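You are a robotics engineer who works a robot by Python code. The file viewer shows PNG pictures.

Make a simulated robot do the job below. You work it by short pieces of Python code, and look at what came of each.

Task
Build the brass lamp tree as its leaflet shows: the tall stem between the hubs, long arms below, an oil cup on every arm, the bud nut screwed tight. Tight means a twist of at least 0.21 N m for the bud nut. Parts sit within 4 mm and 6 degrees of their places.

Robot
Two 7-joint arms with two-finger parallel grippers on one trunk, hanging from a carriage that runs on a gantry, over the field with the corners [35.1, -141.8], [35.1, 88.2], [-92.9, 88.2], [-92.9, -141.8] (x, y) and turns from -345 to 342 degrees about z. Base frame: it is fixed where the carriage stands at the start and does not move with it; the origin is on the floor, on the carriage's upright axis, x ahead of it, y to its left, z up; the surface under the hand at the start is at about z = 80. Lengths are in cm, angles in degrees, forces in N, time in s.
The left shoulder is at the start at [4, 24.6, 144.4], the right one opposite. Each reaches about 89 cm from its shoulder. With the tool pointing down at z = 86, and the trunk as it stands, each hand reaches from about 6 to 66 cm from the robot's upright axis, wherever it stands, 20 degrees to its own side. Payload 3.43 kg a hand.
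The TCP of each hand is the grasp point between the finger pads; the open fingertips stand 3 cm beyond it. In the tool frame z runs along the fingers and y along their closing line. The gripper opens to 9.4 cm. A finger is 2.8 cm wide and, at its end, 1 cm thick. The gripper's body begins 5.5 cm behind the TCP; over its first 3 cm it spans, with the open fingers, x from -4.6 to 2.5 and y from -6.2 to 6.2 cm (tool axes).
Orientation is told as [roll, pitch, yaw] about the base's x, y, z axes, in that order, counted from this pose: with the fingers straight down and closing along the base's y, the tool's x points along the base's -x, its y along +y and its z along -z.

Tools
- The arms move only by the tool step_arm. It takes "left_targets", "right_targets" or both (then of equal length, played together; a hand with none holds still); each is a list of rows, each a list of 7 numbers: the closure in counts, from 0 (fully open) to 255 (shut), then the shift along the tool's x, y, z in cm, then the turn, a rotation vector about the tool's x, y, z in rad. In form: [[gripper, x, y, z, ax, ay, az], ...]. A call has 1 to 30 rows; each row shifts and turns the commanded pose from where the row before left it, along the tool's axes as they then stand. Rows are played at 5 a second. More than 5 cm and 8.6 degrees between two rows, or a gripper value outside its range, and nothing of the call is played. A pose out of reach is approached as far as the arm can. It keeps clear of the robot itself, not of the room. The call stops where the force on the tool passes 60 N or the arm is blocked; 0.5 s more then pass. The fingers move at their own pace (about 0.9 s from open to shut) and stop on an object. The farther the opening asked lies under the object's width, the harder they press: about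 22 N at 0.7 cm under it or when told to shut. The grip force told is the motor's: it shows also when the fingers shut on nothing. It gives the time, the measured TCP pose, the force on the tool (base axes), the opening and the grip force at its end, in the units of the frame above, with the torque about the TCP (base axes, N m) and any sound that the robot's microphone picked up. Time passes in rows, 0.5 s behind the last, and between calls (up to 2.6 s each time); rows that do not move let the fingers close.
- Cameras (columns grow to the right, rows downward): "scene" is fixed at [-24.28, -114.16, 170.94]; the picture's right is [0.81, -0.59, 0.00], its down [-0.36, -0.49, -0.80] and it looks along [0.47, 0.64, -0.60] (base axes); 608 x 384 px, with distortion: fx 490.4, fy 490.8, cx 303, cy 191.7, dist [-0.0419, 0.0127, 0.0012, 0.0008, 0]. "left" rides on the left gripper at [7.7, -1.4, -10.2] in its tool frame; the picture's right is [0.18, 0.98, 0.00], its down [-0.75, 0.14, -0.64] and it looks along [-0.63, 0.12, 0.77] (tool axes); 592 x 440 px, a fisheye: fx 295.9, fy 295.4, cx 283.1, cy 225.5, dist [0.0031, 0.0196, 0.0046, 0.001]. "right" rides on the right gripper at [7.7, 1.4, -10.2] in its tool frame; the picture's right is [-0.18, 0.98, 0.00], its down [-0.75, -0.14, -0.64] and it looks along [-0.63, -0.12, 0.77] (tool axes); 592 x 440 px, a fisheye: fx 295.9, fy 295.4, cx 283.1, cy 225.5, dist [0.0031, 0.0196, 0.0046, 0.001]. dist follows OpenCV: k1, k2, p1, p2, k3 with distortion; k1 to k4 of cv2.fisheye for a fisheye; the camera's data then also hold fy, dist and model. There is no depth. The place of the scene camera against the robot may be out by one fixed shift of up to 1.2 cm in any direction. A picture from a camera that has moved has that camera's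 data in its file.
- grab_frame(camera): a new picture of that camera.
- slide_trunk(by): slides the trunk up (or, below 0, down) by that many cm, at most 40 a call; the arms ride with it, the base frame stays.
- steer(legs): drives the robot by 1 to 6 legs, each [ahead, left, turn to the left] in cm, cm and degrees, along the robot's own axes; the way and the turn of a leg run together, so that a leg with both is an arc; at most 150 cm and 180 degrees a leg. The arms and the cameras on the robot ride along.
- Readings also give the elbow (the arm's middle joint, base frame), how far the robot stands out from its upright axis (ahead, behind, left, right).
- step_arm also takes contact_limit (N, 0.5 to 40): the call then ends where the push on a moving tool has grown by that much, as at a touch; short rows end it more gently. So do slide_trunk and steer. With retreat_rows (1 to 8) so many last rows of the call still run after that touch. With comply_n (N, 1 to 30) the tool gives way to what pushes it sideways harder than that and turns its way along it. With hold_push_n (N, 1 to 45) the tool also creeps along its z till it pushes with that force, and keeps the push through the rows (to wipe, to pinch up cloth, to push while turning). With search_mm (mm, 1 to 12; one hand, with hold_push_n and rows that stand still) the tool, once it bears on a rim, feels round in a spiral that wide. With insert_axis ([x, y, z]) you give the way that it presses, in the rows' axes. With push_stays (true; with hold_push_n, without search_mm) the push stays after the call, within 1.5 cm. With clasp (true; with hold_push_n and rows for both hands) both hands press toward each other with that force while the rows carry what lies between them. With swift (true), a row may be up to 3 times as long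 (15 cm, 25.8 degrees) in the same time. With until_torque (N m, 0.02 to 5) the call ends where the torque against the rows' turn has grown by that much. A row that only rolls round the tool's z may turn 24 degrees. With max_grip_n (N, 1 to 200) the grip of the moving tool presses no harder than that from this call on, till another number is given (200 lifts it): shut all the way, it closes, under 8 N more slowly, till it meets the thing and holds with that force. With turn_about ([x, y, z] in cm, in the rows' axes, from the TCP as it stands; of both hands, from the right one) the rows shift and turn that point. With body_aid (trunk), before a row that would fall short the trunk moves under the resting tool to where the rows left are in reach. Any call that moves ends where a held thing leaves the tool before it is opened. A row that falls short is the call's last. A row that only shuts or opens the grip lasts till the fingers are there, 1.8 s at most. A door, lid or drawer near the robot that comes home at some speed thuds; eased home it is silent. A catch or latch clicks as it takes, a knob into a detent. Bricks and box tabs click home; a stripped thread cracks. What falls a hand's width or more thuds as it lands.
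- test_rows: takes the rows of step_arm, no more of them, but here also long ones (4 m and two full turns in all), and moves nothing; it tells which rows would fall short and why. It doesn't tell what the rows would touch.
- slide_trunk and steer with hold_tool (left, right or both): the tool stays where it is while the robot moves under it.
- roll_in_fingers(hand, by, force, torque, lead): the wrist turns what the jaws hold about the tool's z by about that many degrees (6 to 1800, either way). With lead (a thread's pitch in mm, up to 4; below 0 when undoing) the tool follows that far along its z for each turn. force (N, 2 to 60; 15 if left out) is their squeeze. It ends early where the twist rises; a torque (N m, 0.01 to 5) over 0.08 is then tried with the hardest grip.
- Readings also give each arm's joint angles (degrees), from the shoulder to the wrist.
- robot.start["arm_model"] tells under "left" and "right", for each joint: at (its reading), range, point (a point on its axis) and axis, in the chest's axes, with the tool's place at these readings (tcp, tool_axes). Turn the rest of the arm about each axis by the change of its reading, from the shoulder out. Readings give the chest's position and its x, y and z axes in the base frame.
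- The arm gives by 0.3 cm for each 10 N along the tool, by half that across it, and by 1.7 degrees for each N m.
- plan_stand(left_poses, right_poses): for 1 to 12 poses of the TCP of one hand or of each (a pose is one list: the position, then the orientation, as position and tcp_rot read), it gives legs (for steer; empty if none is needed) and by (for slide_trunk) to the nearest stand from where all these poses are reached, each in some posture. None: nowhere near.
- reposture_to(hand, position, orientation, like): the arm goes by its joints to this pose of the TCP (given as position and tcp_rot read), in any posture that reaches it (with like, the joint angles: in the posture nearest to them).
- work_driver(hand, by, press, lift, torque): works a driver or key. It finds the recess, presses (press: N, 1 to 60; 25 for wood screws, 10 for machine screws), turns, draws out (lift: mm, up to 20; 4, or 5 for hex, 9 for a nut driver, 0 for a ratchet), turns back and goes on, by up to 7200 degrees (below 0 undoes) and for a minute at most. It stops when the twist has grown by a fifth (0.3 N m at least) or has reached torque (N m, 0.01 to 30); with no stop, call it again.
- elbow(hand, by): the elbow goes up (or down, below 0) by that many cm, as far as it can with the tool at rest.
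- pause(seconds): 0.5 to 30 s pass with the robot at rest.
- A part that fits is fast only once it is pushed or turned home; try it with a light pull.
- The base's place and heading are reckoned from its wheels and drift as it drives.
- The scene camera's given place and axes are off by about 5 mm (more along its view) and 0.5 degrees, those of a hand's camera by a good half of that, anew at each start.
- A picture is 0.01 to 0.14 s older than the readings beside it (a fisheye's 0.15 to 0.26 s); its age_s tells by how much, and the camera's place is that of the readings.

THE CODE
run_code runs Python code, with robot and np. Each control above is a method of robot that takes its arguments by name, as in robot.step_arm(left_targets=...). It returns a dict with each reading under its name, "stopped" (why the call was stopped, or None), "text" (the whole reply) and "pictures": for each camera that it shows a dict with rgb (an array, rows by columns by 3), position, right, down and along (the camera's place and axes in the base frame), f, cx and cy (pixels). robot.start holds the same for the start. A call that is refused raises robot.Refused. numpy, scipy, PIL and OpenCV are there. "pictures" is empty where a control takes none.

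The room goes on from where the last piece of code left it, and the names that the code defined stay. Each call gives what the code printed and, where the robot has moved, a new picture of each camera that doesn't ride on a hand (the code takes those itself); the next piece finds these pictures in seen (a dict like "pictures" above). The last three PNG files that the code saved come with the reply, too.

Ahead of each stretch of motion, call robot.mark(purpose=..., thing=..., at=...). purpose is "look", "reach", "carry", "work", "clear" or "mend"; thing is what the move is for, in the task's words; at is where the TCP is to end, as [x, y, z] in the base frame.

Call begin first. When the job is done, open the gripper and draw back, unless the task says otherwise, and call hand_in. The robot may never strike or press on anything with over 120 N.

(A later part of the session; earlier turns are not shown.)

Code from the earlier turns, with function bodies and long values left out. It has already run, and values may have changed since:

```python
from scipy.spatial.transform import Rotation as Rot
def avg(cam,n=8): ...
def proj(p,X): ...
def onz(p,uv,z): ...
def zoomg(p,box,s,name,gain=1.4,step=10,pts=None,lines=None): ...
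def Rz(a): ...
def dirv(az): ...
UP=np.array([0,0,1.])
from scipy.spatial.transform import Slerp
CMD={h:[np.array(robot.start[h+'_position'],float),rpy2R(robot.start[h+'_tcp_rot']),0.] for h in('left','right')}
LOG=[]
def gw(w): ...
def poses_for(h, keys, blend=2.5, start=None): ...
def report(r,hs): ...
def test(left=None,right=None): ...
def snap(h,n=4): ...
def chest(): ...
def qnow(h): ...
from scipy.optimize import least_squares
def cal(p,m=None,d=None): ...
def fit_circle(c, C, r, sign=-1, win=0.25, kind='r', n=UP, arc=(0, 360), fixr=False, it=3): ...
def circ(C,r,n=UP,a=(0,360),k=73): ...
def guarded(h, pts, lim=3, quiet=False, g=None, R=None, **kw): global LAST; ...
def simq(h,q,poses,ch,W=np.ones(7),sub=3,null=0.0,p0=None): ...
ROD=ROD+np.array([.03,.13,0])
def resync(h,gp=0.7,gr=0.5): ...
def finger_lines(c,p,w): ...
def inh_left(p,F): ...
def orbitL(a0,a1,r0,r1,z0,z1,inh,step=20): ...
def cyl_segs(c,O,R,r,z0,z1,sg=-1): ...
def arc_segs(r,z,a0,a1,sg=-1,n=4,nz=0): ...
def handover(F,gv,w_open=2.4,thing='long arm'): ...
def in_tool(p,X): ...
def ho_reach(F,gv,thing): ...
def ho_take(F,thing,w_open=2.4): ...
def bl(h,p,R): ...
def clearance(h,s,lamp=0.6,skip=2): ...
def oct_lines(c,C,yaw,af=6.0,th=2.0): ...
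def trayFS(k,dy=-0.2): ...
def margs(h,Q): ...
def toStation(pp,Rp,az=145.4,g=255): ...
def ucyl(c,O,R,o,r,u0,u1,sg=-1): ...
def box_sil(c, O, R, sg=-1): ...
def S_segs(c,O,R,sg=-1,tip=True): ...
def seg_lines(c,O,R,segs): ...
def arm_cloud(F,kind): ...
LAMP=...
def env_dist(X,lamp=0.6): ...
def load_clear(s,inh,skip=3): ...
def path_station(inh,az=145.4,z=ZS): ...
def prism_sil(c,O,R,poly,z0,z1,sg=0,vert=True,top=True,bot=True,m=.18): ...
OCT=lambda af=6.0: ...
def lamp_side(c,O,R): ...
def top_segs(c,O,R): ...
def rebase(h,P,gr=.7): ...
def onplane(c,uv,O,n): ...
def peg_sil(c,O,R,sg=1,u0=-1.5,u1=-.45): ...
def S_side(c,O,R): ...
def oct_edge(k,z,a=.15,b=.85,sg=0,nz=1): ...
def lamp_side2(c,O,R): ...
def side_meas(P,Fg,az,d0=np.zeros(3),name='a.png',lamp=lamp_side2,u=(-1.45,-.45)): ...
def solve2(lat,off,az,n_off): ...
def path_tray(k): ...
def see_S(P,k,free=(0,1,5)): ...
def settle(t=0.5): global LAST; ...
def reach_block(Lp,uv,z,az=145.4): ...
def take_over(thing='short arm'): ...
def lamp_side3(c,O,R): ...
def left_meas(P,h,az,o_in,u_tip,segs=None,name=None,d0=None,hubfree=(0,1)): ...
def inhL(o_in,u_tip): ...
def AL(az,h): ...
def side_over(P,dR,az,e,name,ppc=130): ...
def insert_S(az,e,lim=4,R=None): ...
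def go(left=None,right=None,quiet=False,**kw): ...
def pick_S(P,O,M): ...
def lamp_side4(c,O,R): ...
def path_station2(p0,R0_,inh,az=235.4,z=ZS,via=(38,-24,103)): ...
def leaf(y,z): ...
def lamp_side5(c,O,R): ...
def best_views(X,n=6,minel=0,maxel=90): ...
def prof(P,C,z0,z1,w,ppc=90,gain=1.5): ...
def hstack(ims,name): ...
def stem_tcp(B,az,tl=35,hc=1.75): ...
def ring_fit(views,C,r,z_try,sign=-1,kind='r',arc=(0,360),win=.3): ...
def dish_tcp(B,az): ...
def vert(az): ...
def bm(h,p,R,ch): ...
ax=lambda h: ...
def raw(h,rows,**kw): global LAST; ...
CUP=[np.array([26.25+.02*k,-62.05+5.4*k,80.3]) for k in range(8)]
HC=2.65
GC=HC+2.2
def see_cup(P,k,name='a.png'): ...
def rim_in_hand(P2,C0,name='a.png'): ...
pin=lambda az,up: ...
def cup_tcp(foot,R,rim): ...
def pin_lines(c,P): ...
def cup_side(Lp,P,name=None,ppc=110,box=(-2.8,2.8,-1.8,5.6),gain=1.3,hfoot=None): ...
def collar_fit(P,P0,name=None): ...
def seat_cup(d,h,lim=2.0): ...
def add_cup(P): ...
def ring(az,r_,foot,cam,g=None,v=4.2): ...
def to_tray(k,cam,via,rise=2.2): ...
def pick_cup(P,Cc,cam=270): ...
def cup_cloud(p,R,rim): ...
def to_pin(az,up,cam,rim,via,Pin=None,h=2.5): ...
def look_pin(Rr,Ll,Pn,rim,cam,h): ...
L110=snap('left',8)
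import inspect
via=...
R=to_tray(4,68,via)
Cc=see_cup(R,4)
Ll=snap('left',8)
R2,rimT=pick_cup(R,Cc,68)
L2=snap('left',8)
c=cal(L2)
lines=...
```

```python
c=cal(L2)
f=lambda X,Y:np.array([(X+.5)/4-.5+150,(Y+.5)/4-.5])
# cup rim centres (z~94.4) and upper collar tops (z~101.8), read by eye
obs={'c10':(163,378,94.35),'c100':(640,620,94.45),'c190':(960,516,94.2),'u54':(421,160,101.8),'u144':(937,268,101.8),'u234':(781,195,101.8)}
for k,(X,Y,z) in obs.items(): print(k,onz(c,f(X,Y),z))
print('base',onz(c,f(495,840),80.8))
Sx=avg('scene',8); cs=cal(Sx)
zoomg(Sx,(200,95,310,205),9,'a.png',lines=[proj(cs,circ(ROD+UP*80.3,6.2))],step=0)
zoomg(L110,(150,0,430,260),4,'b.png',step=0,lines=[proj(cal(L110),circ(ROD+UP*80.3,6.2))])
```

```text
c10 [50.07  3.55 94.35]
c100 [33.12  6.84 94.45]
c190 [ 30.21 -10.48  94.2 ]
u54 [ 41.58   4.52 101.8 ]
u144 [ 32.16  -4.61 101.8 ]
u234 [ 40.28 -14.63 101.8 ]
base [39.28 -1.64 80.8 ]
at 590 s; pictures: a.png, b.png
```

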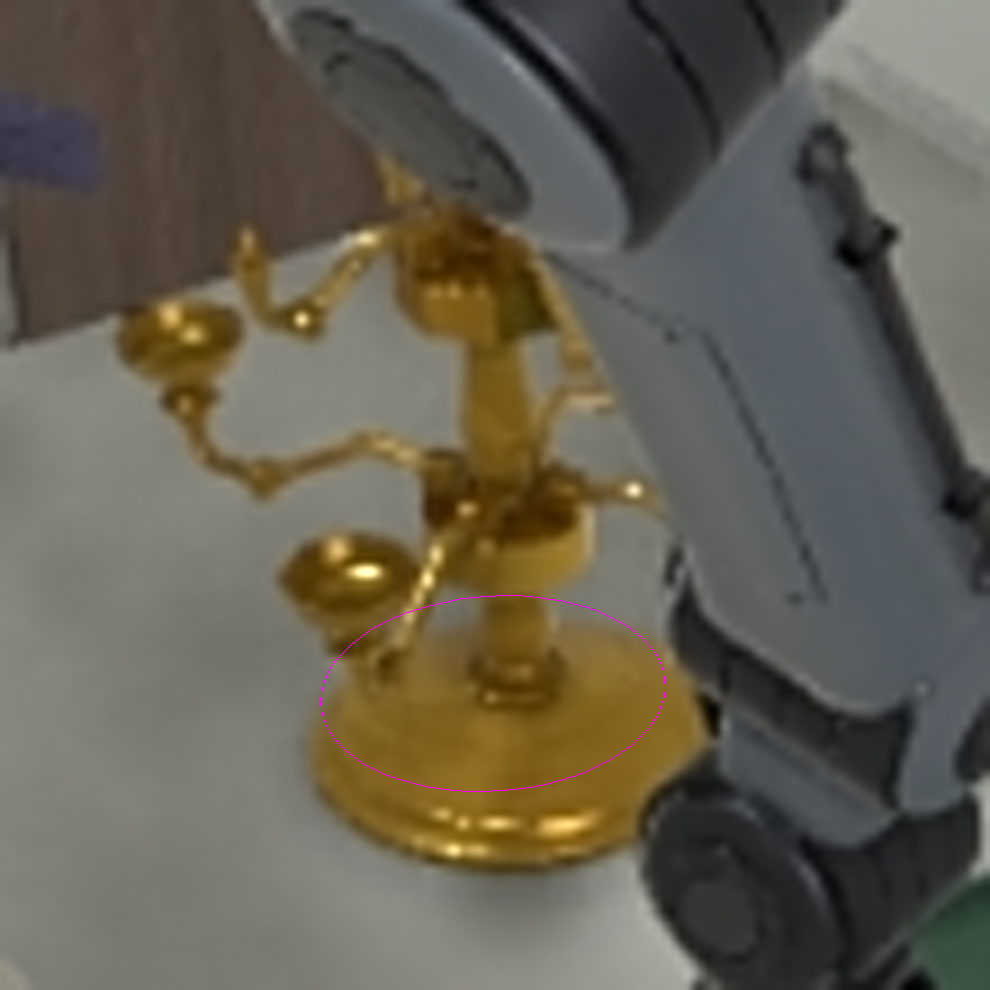

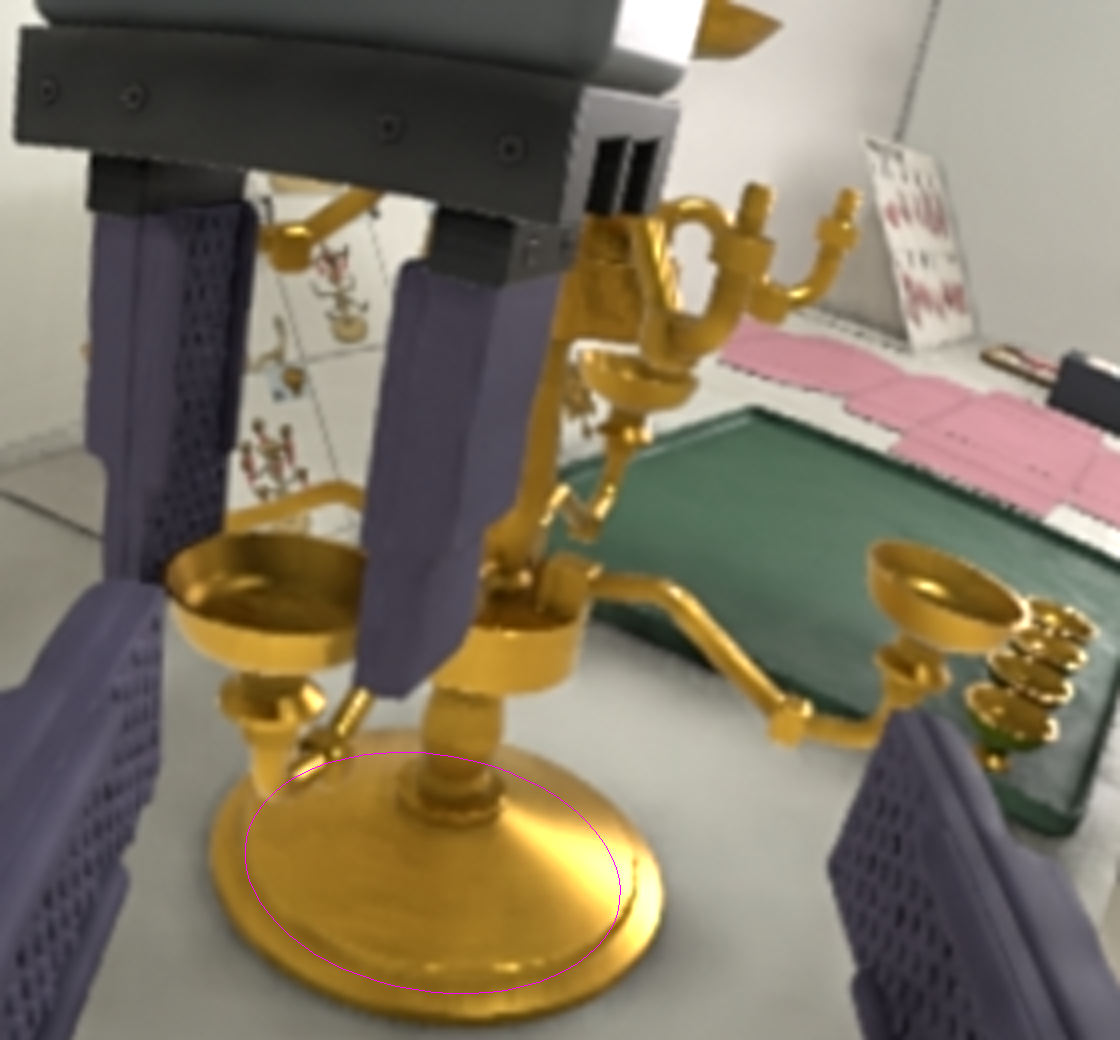

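```python
c0=cal(L110); c=cal(L2)
B0=fit_circle(c0,ROD+UP*80.05,7.35,sign=1,kind='b',win=.6,arc=(60,170)); print('before',B0)
B0=fit_circle(c0,ROD+UP*80.05,7.35,sign=1,kind='b',win=.5,arc=(40,220),fixr=True); print('before',B0)
B1=fit_circle(c,np.array([40.1,-3.3,80.05]),7.35,sign=1,kind='b',win=.8,arc=(40,220),fixr=True); print('after',B1)
B1s=fit_circle(cs,np.array([40.1,-3.3,80.05]),7.35,sign=1,kind='b',win=.8,arc=(150,270),fixr=True); print('after scene',B1s)
old={'c10':LAMP[13][-1,:3]+UP*(HC-.8),'c100':LAMP[15][-1,:3]+UP*(HC-.8),'c190':LAMP[12][-1,:3]+UP*(HC-.8),'u54':pin(54,1),'u144':pin(144,1),'u234':pin(234,1)}
fs=lambda X,Y:np.array([(X+.5)/9-.5+200,(Y+.5)/9-.5+95])
sobs={'c100':(181,333),'c190':(352,568)}
def T(x,P): return ROD+np.r_[x[:2],0]+Rz(x[2])@(P-ROD)
print(Rz(90))
def res(x):
    return np.concatenate([proj(c,T(x,old[k]))-f(X,Y) for k,(X,Y,z) in obs.items()]+[proj(cs,T(x,old[k]))-fs(*v) for k,v in sobs.items()])
s=least_squares(res,[-.5,-3.3,24]); print(s.x,s.fun.round(1)); XL=s.x
lines=[proj(c,circ(T(XL,pin(a,1)),.6)) for a in(54,144,234,324)]+[proj(c,circ(T(XL,L[-1,:3]+UP*(HC-.8)),2.25)) for L in LAMP if len(L)==13]+[proj(c,np.array([T(XL,ROD+UP*z) for z in np.arange(80,111)])),proj(c,circ(T(XL,ROD+UP*80.05),7.35))]
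zoomg(L2,(150,0,430,260),4,'a.png',lines=lines,step=0)
```

```text
before (array([40.55, -0.18, 80.05]), np.float64(7.483021159596091), 0.016981213290788055, 72)
before (array([40.48, -0.06, 80.05]), 7.35, 0.05058114402694747, 72)
after (array([39.84, -2.72, 80.05]), 7.35, 0.04493683210663946, 72)
after scene (array([39.59, -3.29, 80.05]), 7.35, 0.05977773375298856, 72)
[[ 0. -1.  0.]
 [ 1.  0.  0.]
 [ 0.  0.  1.]]
[-0.7  -2.64 25.59] [ 0.5  0.9  3.7 -0.4 -0.9 -1.8 -4.3 -1.  -2.7  0.6  4.2  2.  -0.3  0.4  0.4  0.1]
at 590 s; pictures: a.png
```

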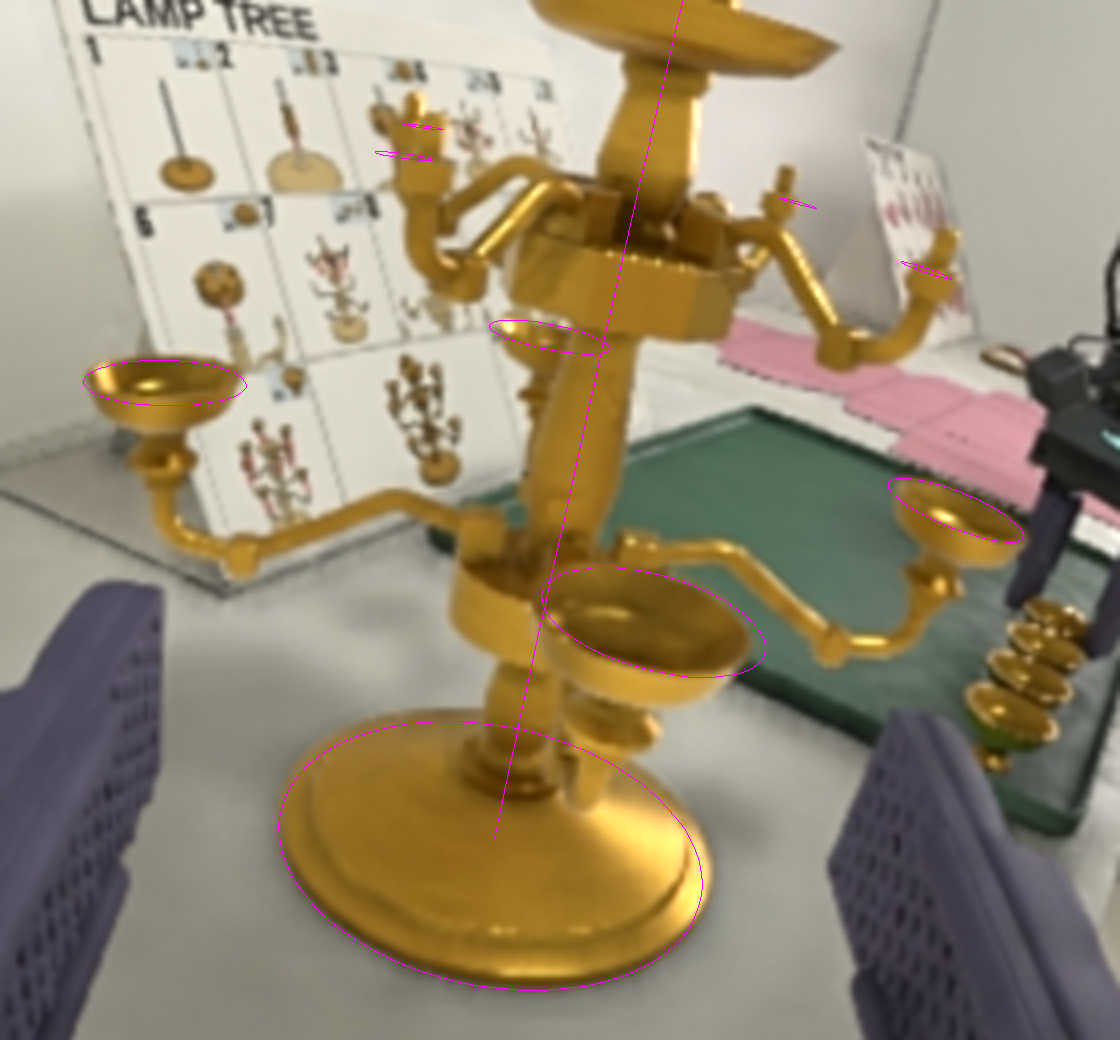

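```python
def FING(w):
    return np.array([[x,sg*(w/2+t*k),z] for x in(-1.4,0,1.4) for sg in(-1,1) for z,t in((3,1.0),(2,1.2),(1,1.4),(0,2.0),(-1,2.0),(-2,2.0),(-3,2.0),(-4,2.0),(-5.4,2.2)) for k in(0,1)])
def dense(s,start,k=8):
    out=[]; a=start
    for b in s:
        sl=Slerp([0,1],Rot.from_matrix([a[1],b[1]]))
        out+=[(a[0]+(b[0]-a[0])*t,sl(t).as_matrix()) for t in np.arange(1,k+1)/k]; a=b
    return out
# the last path against the old model
p0=LOG[153][1]['right'][0]; R0_=LOG[153][1]['right'][1]; pg=CUP[4]+UP*GC
s=poses_for('right',[(p0+UP*2.2,None,None,1.5)]+via+[(pg+UP*5.5+np.array([0,1.5,0]),vert(68),None),(pg+UP*2.3,None,None,2.0)],blend=2.0,start=(p0,R0_,gw(5.8)))
Pa=LAMP[5]; d=[(np.linalg.norm((p+FING(5.8)@R.T)[:,None]-Pa[:,:3],axis=-1)-Pa[:,3]).min() for p,R in dense(s,(p0,R0_))]; print('old path: finger to upper arm 144',np.round(d[16:64:2],1))
# separate turn of the two tiers
def res(x):
    return np.concatenate([proj(c,T([x[0],x[1],x[2] if k[0]=='c' else x[3]],old[k]))-f(X,Y) for k,(X,Y,z) in obs.items()]+[proj(cs,T(x,old[k]))-fs(*v) for k,v in sobs.items()]+[8*(ROD[:2]+x[:2]-[39.84,-2.72])])
s=least_squares(res,[-.5,-3.3,24,26]); print(s.x,s.fun.round(1)); XL=s.x
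```

```text
old path: finger to upper arm 144 [ 3.9  3.9  3.9  4.   4.   4.   3.9  3.9  3.9  3.8  4.   3.6  2.8  1.9  1.1  0.6 -0.3  0.1 -0.2  0.1  0.8  1.7  2.7  3.7]
[-0.69 -2.59 24.28 29.71] [ 0.7  0.3  0.1 -0.8 -0.2 -0.9  0.3  0.1 -0.6  0.9 -0.1  0.7  0.  -0.1 -0.5 -0.1 -0.1  0.9]
at 590 s; pictures: none, as the robot has not moved
```

```python
pics={k:v for k,v in globals().items() if isinstance(v,dict) and 'rgb' in v and 'hand' in v}
ROD0=ROD.copy(); LAMP0=[L.copy() for L in LAMP]
ROD=ROD0+np.r_[XL[:2],0]; AL_,AU_=XL[2],XL[3]
def set_lamp(al,au):
    global LAMP
    LAMP=[]
    for i,L in enumerate(LAMP0):
        L=L.copy()
        if i!=14: L[:,:3]=ROD+(L[:,:3]-ROD0)@Rz(au-1 if 5<=i<=8 else al).T
        LAMP.append(L)
set_lamp(AL_,AU_)
print(ROD,LAMP0[5][-3:],LAMP0[9][[0,-1]],LAMP0[10])
def sweep(s,start,w,rim=None):
    D=[]
    for p,R in dense(s,start[:2]):
        X=p+FING(w)@R.T
        if rim is not None: X=np.r_[X,cup_cloud(p,R,rim)[:18]]
        D.append(env_dist(X).min())
    return np.array(D).reshape(len(s),-1).min(1)
resync('right')
for cam in(150,160,170):
    Pn=pin(175.5,1); Rt=vert(cam); pt=cup_tcp(Pn+UP*2.5,Rt,rimT); p0=CMD['right'][0]
    via=[(np.array([26.5,-30,103]),vert(90),None),(np.array([28,-14,112]),vert(130),None)]
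    s=poses_for('right',[(p0+UP*4,None,None,2.5)]+via+[(pt+UP*1.5,Rt,None,3),(pt,None,None,1.5)])
    t_=test(right=s); c1=clearance('right',s,skip=2); print(cam,'margin',round(margs('right',simq('right',qnow('right'),s,chest()))),sweep(s,CMD['right'],4.4,rimT).round(1))
```

```text
[39.82 -2.6   0.  ] [[ 33.76   4.65 101.75   0.55]
 [ 33.76   4.65 102.35   0.55]
 [ 33.76   4.65 102.95   0.55]] [[ 44.11  -0.01 106.     0.7 ]
 [ 40.51  -0.01 104.     1.35]] [[ 40.51  -0.01 106.5    1.4 ]
 [ 40.51  -0.01 108.     1.4 ]
 [ 40.51  -0.01 109.7    0.9 ]]
test n=19: every row is in reach
right min clearance 6.0 row 18 point 10 [ 35.5  -4.3 114.8] end q [  88.   24. -104.  125.  -79.  -10. -139.    0.]
150 margin 2 [ 0.4  1.   2.6  5.2  8.2 11.4 14.6 15.6 13.7 11.8 10.5  9.2  7.7  5.3  3.4  2.3  1.8  1.4  1.1]
test n=19: every row is in reach
right min clearance 5.6 row 18 point 10 [ 35.9  -3.5 114.8] end q [  88.   24. -104.  125.  -79.  -10. -149.    0.]
160 margin 2 [ 0.4  1.   2.6  5.2  8.2 11.4 14.6 15.6 13.7 11.8 10.5  9.2  7.7  5.3  3.5  2.6  1.8  1.4  1.1]
test n=20: every row is in reach
right min clearance 5.4 row 19 point 10 [ 36.1  -2.7 114.8] end q [  88.   23. -104.  125.  -79.  -10. -159.    0.]
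170 margin 2 [ 0.4  1.   2.6  5.1  8.1 11.3 14.5 15.8 13.8 11.9 10.5  9.4  8.2  6.1  4.3  3.3  2.6  1.8  1.4  1.1]
at 590 s; pictures: scene
```

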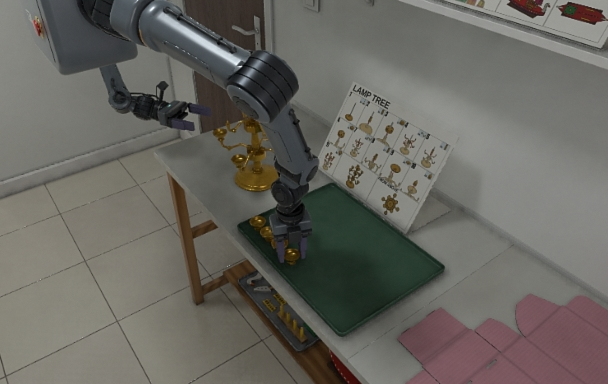

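```python
am=robot.start['arm_model']['right']; print([ (j['range']) for j in am['joints']] if 'joints' in am else am)
for az,cams in((175.5,(-5,10,25,150,160)),(353.7,(-6,15)),(83.7,(84,68)),(263.7,(84,68,-96))):
  for cam in cams:
    Pn=pin(az,1); Rt=vert(cam); pt=cup_tcp(Pn+UP*2.5,Rt,rimT); p0=CMD['right'][0]
    cm=68+(cam-68)*.3; cm2=68+(cam-68)*.75
    via=[(np.array([26.5,-30,103])*.7+.3*np.r_[pt[0],-30,103],vert(cm),None),(np.array([pt[0]-2,-17,112]),vert(cm2),None)]
    s=poses_for('right',[(p0+UP*4,None,None,2.5)]+via+[(pt+UP*1.5,Rt,None,3),(pt,None,None,1.5)])
    Qs=simq('right',qnow('right'),s,chest()); print(az,cam,'margin',round(margs('right',Qs)),Qs[-1].round(),Qs.min(0).round(),Qs.max(0).round())
```

```text
{'at': [-35.85, 123.69, 4.97, 124.86, -46.4, 3.94, 138.94], 'range': [[-66.0, 170.0], [-23.0, 147.0], [-147.0, 147.0], [2.0, 144.0], [-84.0, 84.0], [-115.0, 115.0], [-172.0, 172.0]], 'point': [[4.0, -17.32, 0.0], [4.0, -24.62, 0.0], [7.3, -33.07, 4.57], [17.66, -52.66, 13.59], [34.5, -40.13, -5.66], [34.9, -40.48, -13.46], [34.9, -40.48, -18.96]], 'axis': [[0.0, -1.0, 0.0], [-0.8105, 0.0, 0.5857], [0.3249, -0.832, 0.4496], [0.4153, 0.5526, 0.7225], [0.7522, -0.6553, 0.0688], [0.6569, 0.754, 0.0001], [0.0001, 0.0, -1.0]], 'slides': [False, False, False, False, False, False, False], 'tcp': [34.9, -40.48, -32.46], 'tool_axes': [[-1.0, 0.0, -0.0001], [0.0, 1.0, 0.0], [0.0001, 0.0, -1.0]]}
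175.5 -5 margin 1 [  85.   24. -100.  125.  -82.  -11.   16.    0.] [  62.   24. -123.   98.  -83.  -22. -139.    0.] [  88.   81. -100.  140.  -31.   -9.   16.    0.]
175.5 10 margin 1 [  85.   24. -101.  125.  -82.  -11.    1.    0.] [  62.   24. -123.   98.  -83.  -22. -139.    0.] [  89.   81. -100.  140.  -31.   -9.    1.    0.]
175.5 25 margin 1 [  85.   24. -101.  125.  -82.  -11.  -14.    0.] [  62.   24. -123.   98.  -83.  -22. -139.    0.] [  89.   81. -100.  140.  -31.   -9.  -14.    0.]
175.5 150 margin 4 [  88.   24. -104.  125.  -79.  -10. -139.    0.] [  62.   24. -123.   98.  -80.  -22. -141.    0.] [  91.   81. -103.  140.  -31.   -9. -134.    0.]
175.5 160 margin 4 [  88.   24. -104.  125.  -79.  -10. -149.    0.] [  62.   24. -123.   98.  -80.  -22. -149.    0.] [  91.   81. -103.  140.  -31.   -9. -139.    0.]
353.7 -6 margin 2 [ 85.  23. -98.  92. -81.  -5. -15.   0.] [  62.   23. -123.   92.  -82.  -19. -139.    0.] [ 89.  79. -97. 121. -31.  -3. -14.   0.]
353.7 15 margin 3 [ 86.  23. -99.  93. -80.  -4. -35.   0.] [  62.   23. -123.   93.  -81.  -19. -139.    0.] [ 90.  79. -98. 121. -31.  -3. -35.   0.]
83.7 84 margin 4 [  87.   11. -101.   99.  -79.   -4.  -86.    0.] [  62.   11. -123.   98.  -80.  -20. -139.    0.] [  91.   80. -100.  126.  -31.   -4.  -85.    0.]
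83.7 68 margin 3 [  87.   11. -100.   99.  -80.   -5.  -70.    0.] [  62.   11. -123.   98.  -81.  -20. -139.    0.] [ 91.  80. -99. 126. -31.  -4. -70.   0.]
263.7 84 margin 4 [  88.   39. -103.  118.  -78.   -8.  -96.    0.] [  62.   39. -123.   98.  -80.  -20. -139.    0.] [  91.   80. -102.  128.  -31.   -6.  -95.    0.]
263.7 68 margin 4 [  88.   39. -102.  118.  -79.   -8.  -80.    0.] [  62.   39. -123.   98.  -80.  -20. -139.    0.] [  90.   80. -102.  128.  -31.   -6.  -80.    0.]
263.7 -96 margin 0 [ 83.  40. -97. 118. -82. -10.  83.   0.] [  62.   40. -123.   98.  -84.  -21. -139.    0.] [ 87.  80. -96. 128. -31.  -7.  84.   0.]
at 590 s; pictures: none, as the robot has not moved
```

```python
for dz in(4,6,8,10):
    ch=chest()+UP*dz
    Pn=pin(175.5,1); Rt=vert(160); pt=cup_tcp(Pn+UP*2.5,Rt,rimT); p0=CMD['right'][0]+UP*dz
    via=[(np.array([26.5,-30,103]),vert(90),None),(np.array([28,-14,112]),vert(130),None)]
    s=poses_for('right',via+[(pt+UP*1.5,Rt,None,3),(pt,None,None,1.5),(pt+UP*4,None,None),(np.array([28,-14,112]),vert(130),None),(CUP[5]+UP*12,vert(68),None),(CUP[5]+UP*4.8,None,None)],start=(p0,CMD['right'][1],255))
    Qs=simq('right',qnow('right'),s,ch); print(dz,'margin',round(margs('right',Qs)),Qs[-1].round(),Qs.min(0).round(),Qs.max(0).round())
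    Ql=simq('left',qnow('left'),[(CMD['left'][0]+UP*dz*(1-t),CMD['left'][1]) for t in np.linspace(0,1,8)],ch); print('   left',Ql[-1].round(),round(margs('left',Ql)))
```

```text
4 margin 6 [  55.   63. -121.   94.  -28.  -19. -133.    0.] [  55.   24. -123.   94.  -78.  -28. -150.    0.] [  88.   78. -106.  138.  -28.  -12. -131.    0.]
   left [  23.   45. -110.   85.   55.   30. -132.    0.] 29
6 margin 8 [  53.   60. -121.   90.  -25.  -18. -133.    0.] [  53.   23. -123.   90.  -76.  -29. -152.    0.] [  86.   76. -108.  135.  -25.  -15. -133.    0.]
   left [  21.   42. -108.   79.   56.   32. -130.    0.] 28
8 margin 10 [  50.   57. -121.   86.  -23.  -16. -133.    0.] [  50.   22. -123.   86.  -74.  -30. -154.    0.] [  84.   75. -110.  133.  -23.  -16. -133.    0.]
   left [  19.   39. -106.   72.   57.   34. -128.    0.] 27
10 margin 12 [  48.   54. -121.   81.  -22.  -15. -133.    0.] [  48.   22. -123.   81.  -72.  -30. -156.    0.] [  82.   73. -111.  130.  -22.  -15. -133.    0.]
   left [  16.   35. -104.   65.   58.   37. -125.    0.] 26
at 590 s; pictures: none, as the robot has not moved
```

```python
def to_pin(Pn,cam,rim,via,h=2.5,lift=4):
    Rt=vert(cam); pt=cup_tcp(Pn+UP*h,Rt,rim); p0=CMD['right'][0]
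    s=poses_for('right',([(p0+UP*lift,None,None,2.5)] if lift else [])+via+[(pt+UP*1.8,Rt,None,3),(pt,None,None,1.5)])
    t_=test(right=s); c1=clearance('right',s,skip=2); print('margin',round(margs('right',simq('right',qnow('right'),s,chest()))))
    D=sweep(s,CMD['right'],4.4,rim); print('load',D.round(1))
    assert 'every row' in t_['text'] and c1>2 and D[3:-4].min()>2 and D[3:].min()>.9
    robot.mark(purpose='carry',thing='oil cup',at=[float(v) for v in pt])
    r=go(right=s); Rr=snap('right',6); Ll=snap('left',8); look_pin(Rr,Ll,Pn,rim,cam,h); return Rr,Ll
Pn=pin(175.5,1)
robot.mark(purpose='carry',thing='oil cup',at=[float(v) for v in cup_tcp(Pn+UP*2.5,vert(160),rimT)])
r=robot.slide_trunk(by=8,hold_tool='left'); LAST=r; print(r['text'])
```

```text
time: 591.7
left_position: [29.6, 17.51, 96.16]
left_tcp_rot: [-175.5, 89.8, -53.7]
left_ft_force: [-0.8, -0.3, -0.5]
left_ft_torque: [-0.01, -0.02, 0.02]
left_grip_width: 9.22
left_finger_force: 0.1
left_joint angles: [18.8, 39.0, -106.3, 72.7, 57.2, 34.4, -127.6]
left_elbow: [12.37, 49.22, 124.19]
right_position: [26.16, -40.39, 93.2]
right_tcp_rot: [0.4, 0.2, -111.6]
right_ft_force: [-0.4, 0.8, -0.8]
right_ft_torque: [0.01, -0.01, -0.02]
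right_grip_width: 4.42
right_finger_force: 22.5
right_joint angles: [61.9, 73.0, -123.0, 98.2, -30.4, -15.0, -139.1]
right_elbow: [14.35, -49.99, 143.8]
trunk travel left (down, up): [-66.9, 11.2]
robot x, y, heading: [-0.17, 6.31, -0.3]
stands out: [36.0, 9.4, 51.4, 63.4]
chest position: [-0.03, 5.87, 151.43]
chest axes: [[1.0, 0.001, -0.0001], [-0.001, 1.0, 0.0001], [0.0001, -0.0001, 1.0]]
at 592 s; pictures: scene
```

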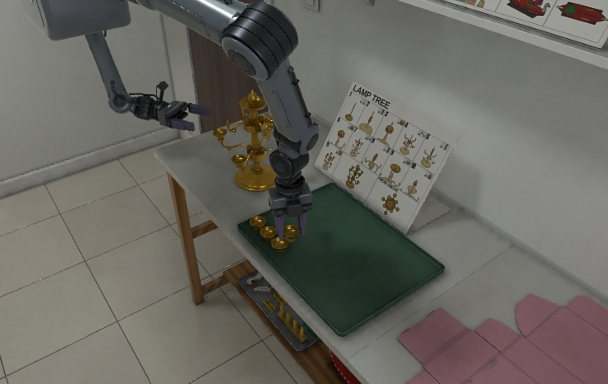

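```python
CMD['right'][0]=CMD['right'][0]+UP*8; resync('right')
S5=avg('scene',8)
via=[(np.array([26.5,-30,103]),vert(90),None),(np.array([28,-14,112]),vert(130),None)]
Rr,Ll=to_pin(Pn,160,rimT,via,lift=0); R111,L111=Rr,Ll
zoomg(Rr,(0,0,592,440),2,'b.png',step=0)
zoomg(S5,(200,85,310,205),8,'c.png',step=0)
```

```text
test n=17: every row is in reach
right min clearance 5.6 row 16 point 10 [ 35.9  -3.5 114.8] end q [  81.   22. -111.  117.  -71.  -19. -156.    0.]
margin 11
load [ 8.4  9.1 10.8 13.4 16.  15.  13.  11.3 10.1  9.   7.1  4.8  3.3  2.7  1.9  1.4  1.1]
t 595.8 stopped: None chest [-0.0, 5.97, 151.63] []
right cmd [ 31.55  -1.95 109.28] meas-cmd [ 0.17  0.   -0.03] [-0.12  0.26 -0.2 ] fk-cmd [ 0.14 -0.06 -0.03] [-0.18  0.27 -0.25]
   F [-0.1, -0.2, -0.5] T [0.02, -0.01, 0.02] w 4.42 fg 21.8 q [  83   21 -114  117  -69  -17 -155]
foot [ 31.65  -1.96 104.39] collar [ 31.85  -2.13 101.92] (0.012554571098874923, 70) nominal [ 31.55  -1.95 101.92]
view az -78 dist 29.3
at 596 s; pictures: scene, a.png, b.png, c.png
```

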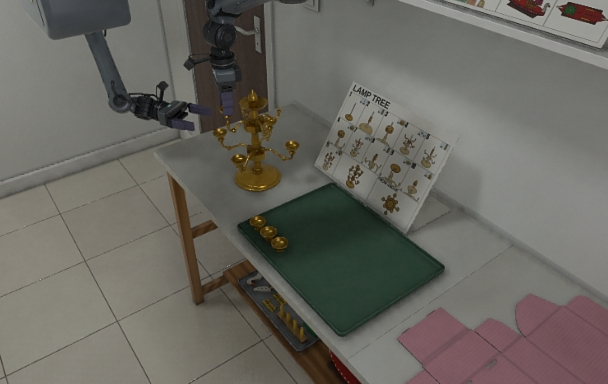

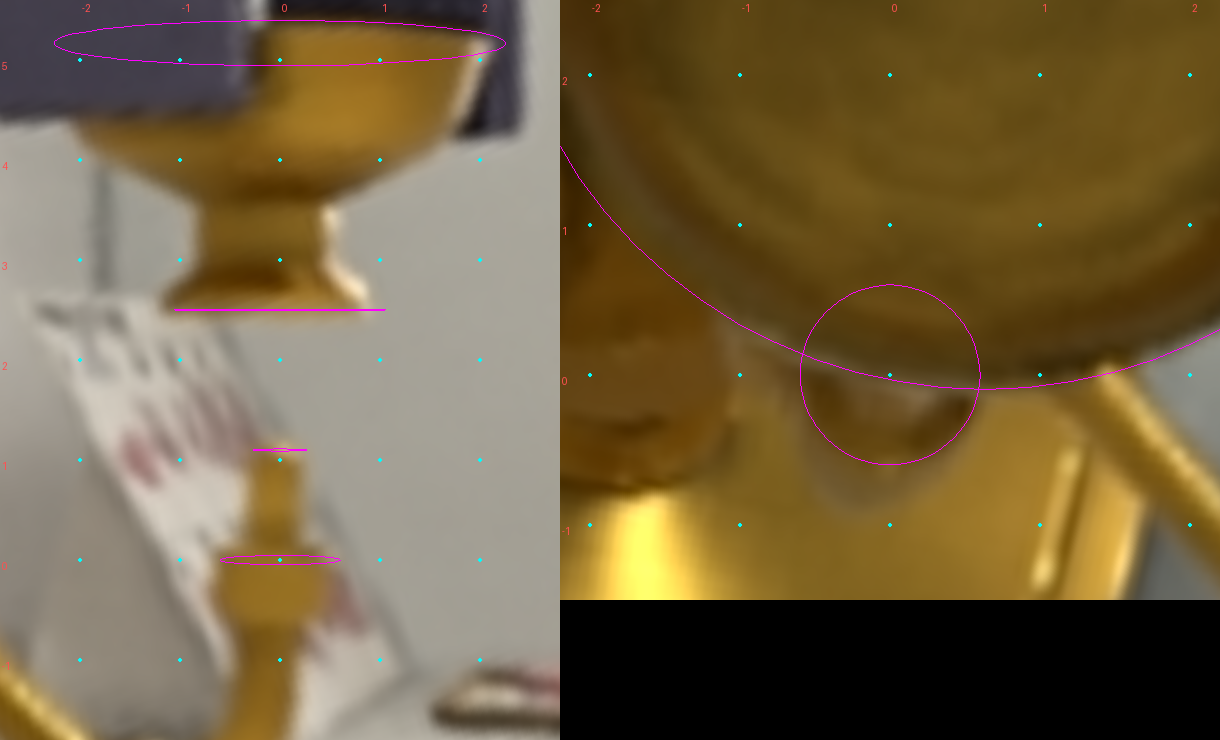

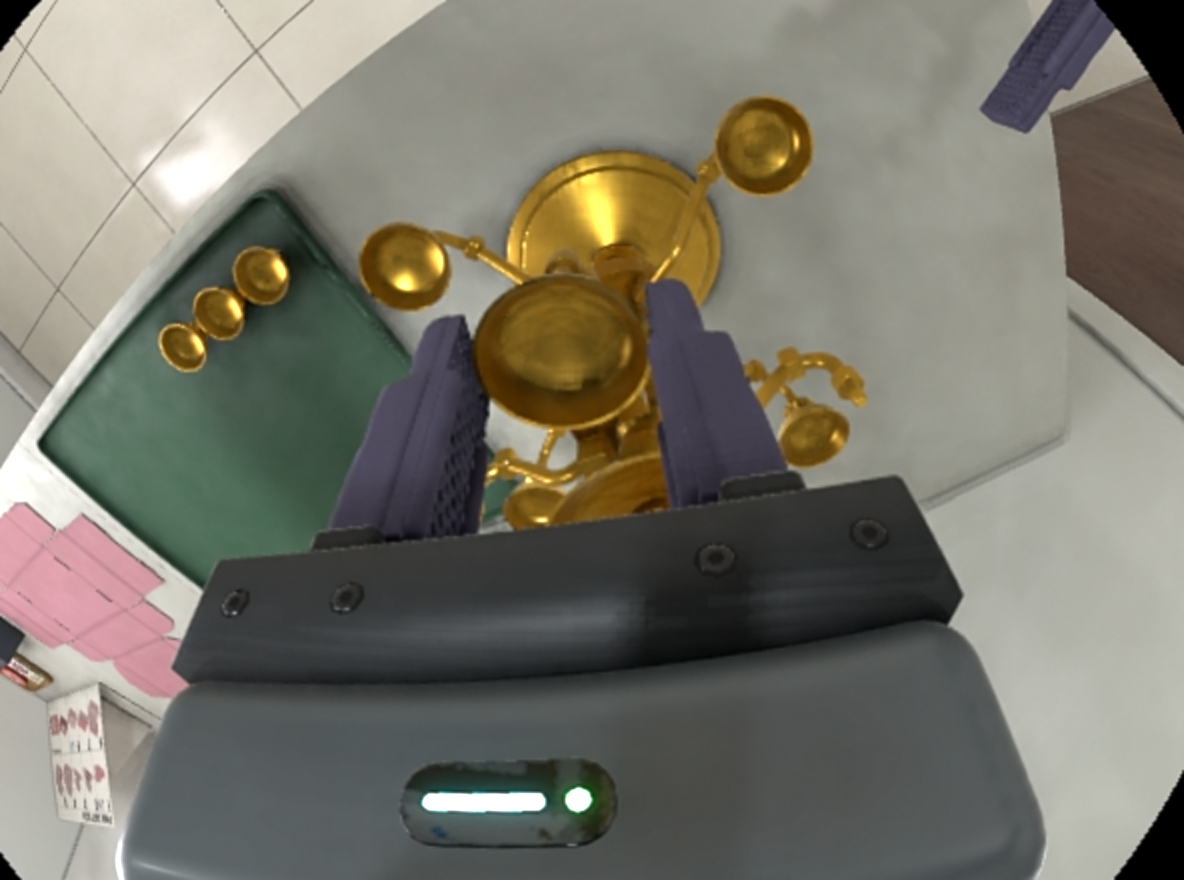

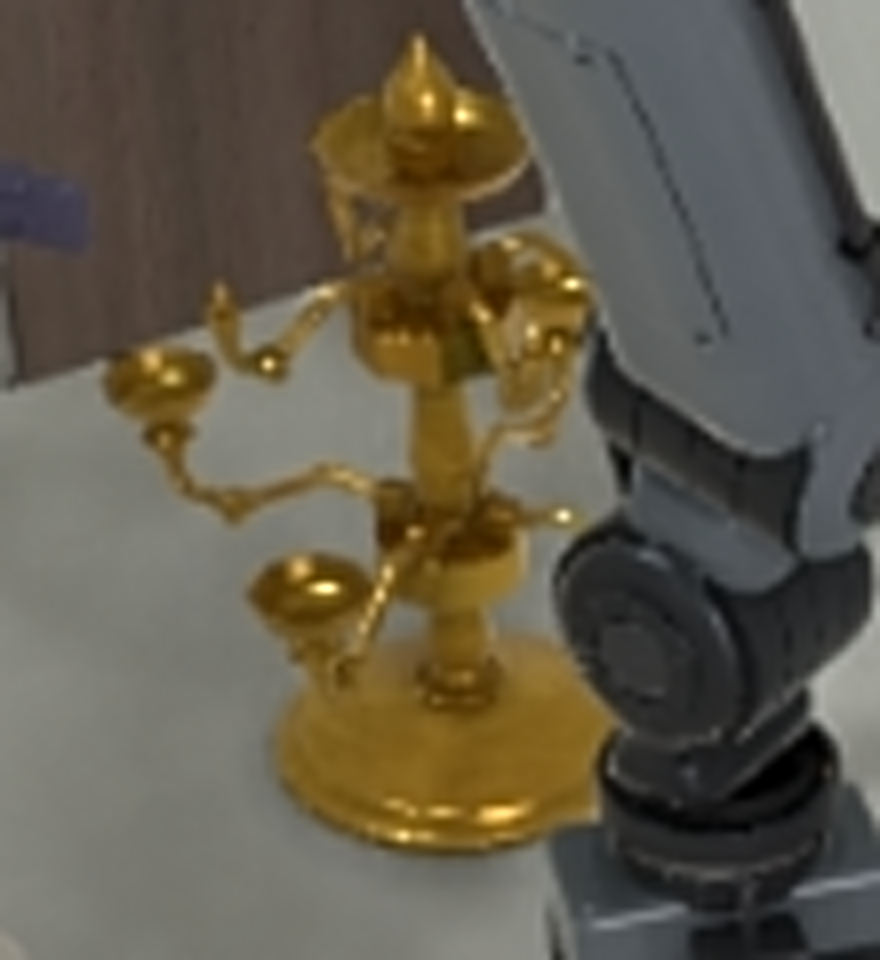

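```python
cr=cal(R111); cl=cal(L111)
Bs=fit_circle(cr,ROD+UP*80.3,7.45,sign=1,kind='b',win=.5,arc=(95,235)); print('base',Bs)
LC={}
for k,i in((124,15),(214,12),(34,13)):
    C=fit_circle(cr,LAMP[i][-1,:3]+UP*(HC-.8),2.25,sign=1,kind='b',win=.45,arc=(0,360),fixr=True); LC[k]=C[0]; d=C[0]-ROD; print(k,C,np.hypot(*d[:2]).round(2),np.degrees(np.arctan2(d[1],d[0])).round(1)%360)
lines=[proj(cr,circ(Bs[0],Bs[1]))]+[proj(cr,circ(C,2.25)) for C in LC.values()]+[proj(cr,circ(pin(a,1)+UP*z,r_)) for a in(83.7,175.5) for z,r_ in((0,.6),(-.72,.6),(1.1,.27))]
zoomg(R111,(170,35,450,250),4.5,'a.png',lines=lines,step=0)
print([(L[-1,:3]-ROD0).round(2) for L in LAMP0 if len(L)==13])
ims=[cup_side(L111,pin(a,1),ppc=100,box=(-1.6,1.6,-2.5,2))[0] for a in(83.7,263.7,353.7)]; hstack(ims,'b.png')
```

```text
base (array([40.04, -2.9 , 80.3 ]), np.float64(7.693969764342771), 0.019970619765578235, 69)
124 (array([33.13,  6.82, 94.52]), 2.25, 0.05318580595251765, 68) 11.56 125.4
214 (array([30.12, -9.47, 94.57]), 2.25, 0.0693812512887293, 71) 11.89 215.3
34 (array([49.57,  3.89, 94.55]), 2.25, 0.04873710042987556, 60) 11.71 33.7
[array([  2.06, -11.67,  92.72]), array([-11.63,  -2.26,  92.72]), array([11.49,  2.11, 92.7 ]), array([-2.22, 11.37, 92.67])]
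view az -54 dist 26.0
view az -70 dist 39.9
view az -53 dist 37.7
at 596 s; pictures: a.png, b.png
```

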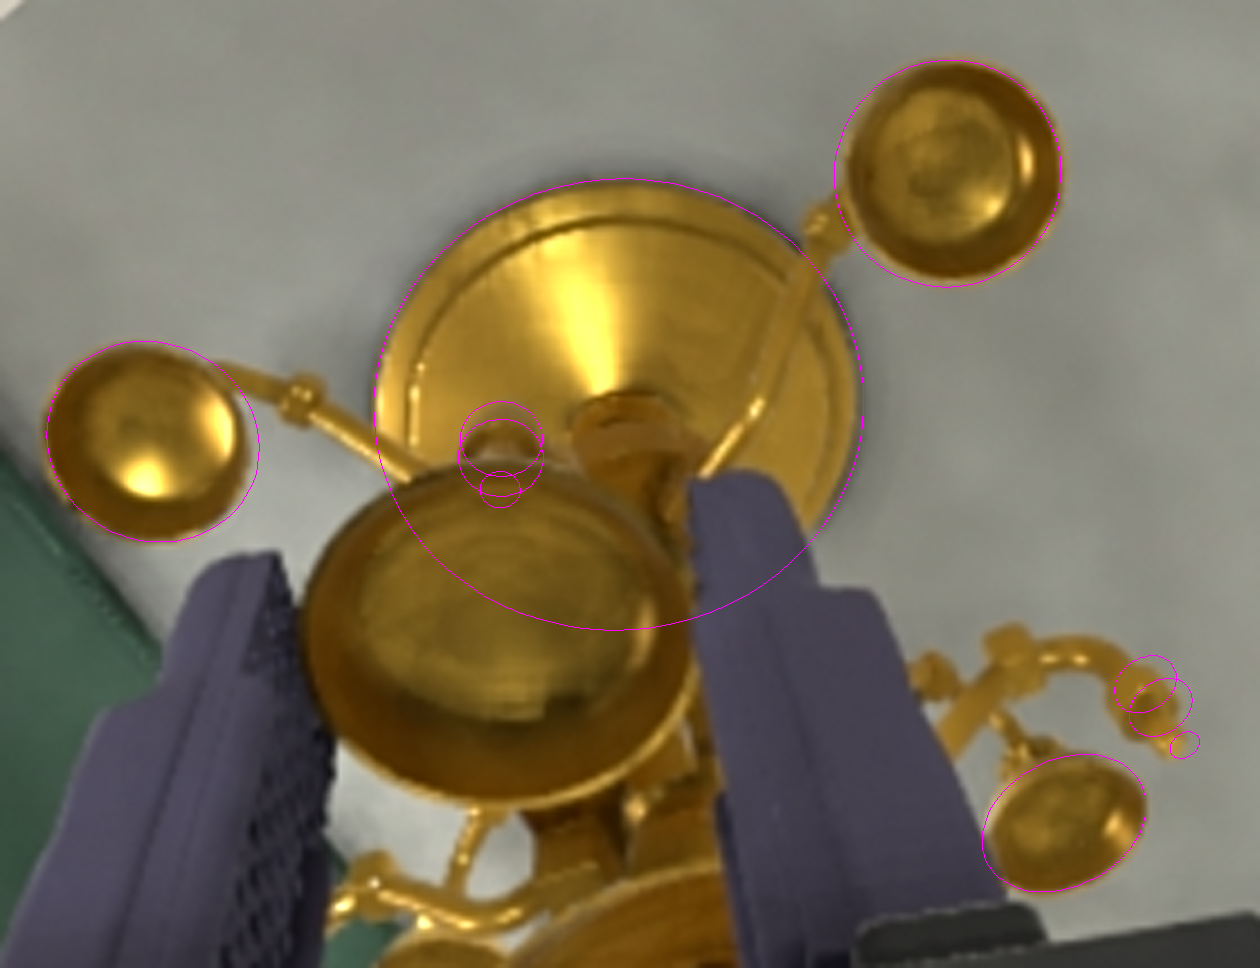

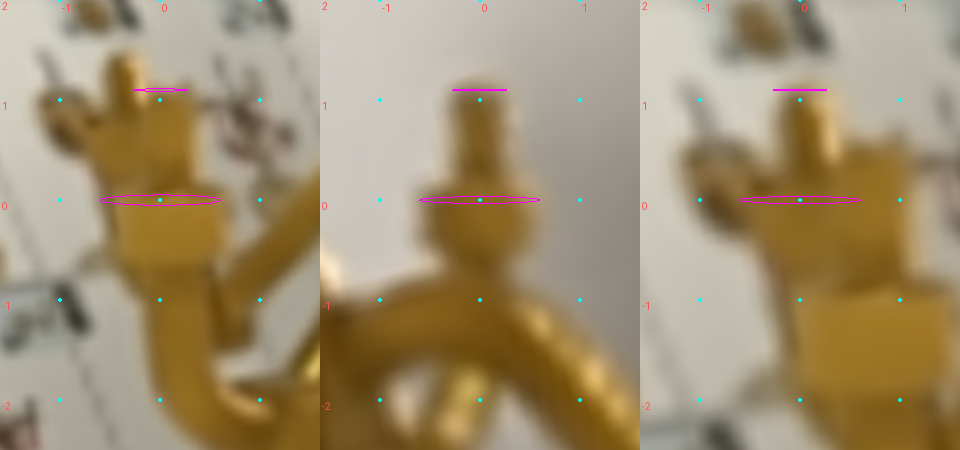

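```python
r=seat_cup(np.array([-.12,-.02]),2.4)
L112=snap('left',8); R112=snap('right',6)
PU175=np.array([31.55,-1.98,102.0])
im1,_=cup_side(L112,PU175,hfoot=0)
ims=[cup_side(L112,pin(a,1),ppc=100,box=(-1.6,1.6,-2.5,2))[0] for a in(83.7,263.7)]; hstack([im1]+ims,'a.png')
```

```text
t 600.2 stopped: stopped in row 19 (right hand): the force on the tool changed by as much as was asked; the commanded pose now lies on the row's line, as far along as the tool got chest [-0.0, 5.97, 151.63] []
right cmd [ 31.43  -1.97 106.95] meas-cmd [0.06 0.11 0.02] [-0.12  0.26 -0.2 ] fk-cmd [ 0.17  0.   -0.02] [-0.14  0.25 -0.2 ]
   F [-0.5, -0.1, 0.4] T [0.04, 0.0, -0.02] w 4.42 fg 22.1 q [  81   20 -116  114  -67  -20 -158]
moved [-0.12 -0.02 -2.33] of [-0.12 -0.02 -2.85]
view az -78 dist 29.3
view az -54 dist 26.0
view az -70 dist 39.9
at 601 s; pictures: scene, a.png
```

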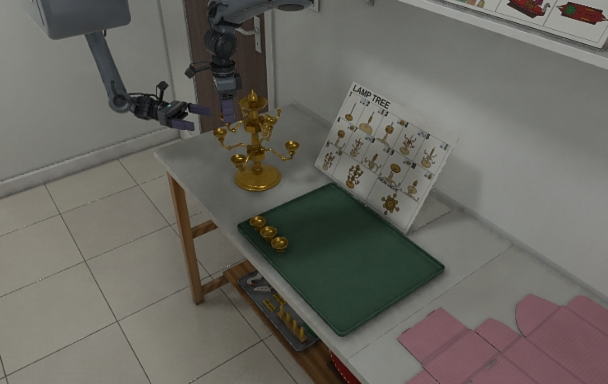

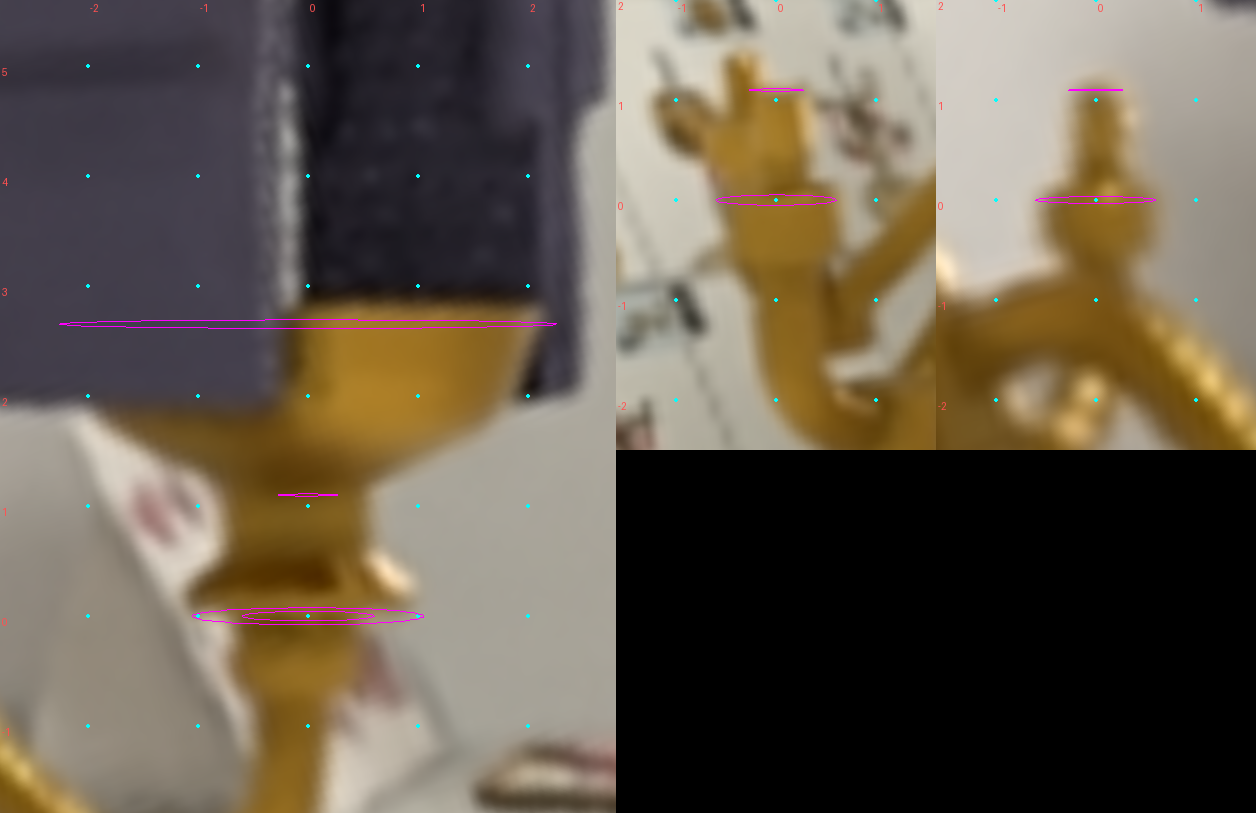

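```python
arc=lambda a:(dirv(174.7-a)-dirv(174.7))*8.3
robot.mark(purpose='mend',thing='upper hub',at=[float(v) for v in CMD['right'][0]+arc(5)])
r=guarded('right',[(arc(2.5),.09),(arc(5),.09)],lim=6.5); settle(); report(LAST,['right'])
L113=snap('left',8); R113=snap('right',6)
def tierview(Lp,name='a.png'):
    ims=[cup_side(Lp,pin(a,1),ppc=100,box=(-1.6,1.6,-2.5,2))[0] for a in(83.7,263.7)]+[cup_side(Lp,LC[124]-UP*HC,ppc=80,box=(-2.8,2.8,-1.8,3.8),hfoot=0)[0]]
    hstack(ims,name)
tierview(L112,'a.png'); tierview(L113,'b.png')
```

```text
t 602.7 stopped: None chest [-0.0, 5.93, 151.63] []
right cmd [ 31.53  -1.25 106.95] meas-cmd [ 0.21 -0.03 -0.1 ] [-0.44  0.27 -0.2 ] fk-cmd [ 0.14 -0.18 -0.02] [-0.52  0.36 -0.25]
   F [-2.5, -3.1, 3.9] T [-0.17, 0.02, -0.03] w 4.42 fg 21.9 q [  80   19 -116  114  -67  -19 -157]
moved [0.1  0.72 0.  ] of [0.1  0.72 0.  ]
t 603.2 stopped: None chest [-0.0, 5.94, 151.63] []
right cmd [ 31.53  -1.25 106.95] meas-cmd [ 0.22  0.   -0.1 ] [-0.44  0.27 -0.2 ] fk-cmd [ 0.14 -0.04  0.03] [-0.41  0.32 -0.16]
   F [-0.9, -3.1, 4.9] T [-0.14, 0.04, 0.0] w 4.42 fg 21.8 q [  80   19 -115  114  -67  -19 -157]
view az -54 dist 26.0
view az -70 dist 39.9
view az -69 dist 24.5
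view az -54 dist 26.0
view az -70 dist 39.8
view az -69 dist 24.5
at 603 s; pictures: scene, a.png, b.png
```

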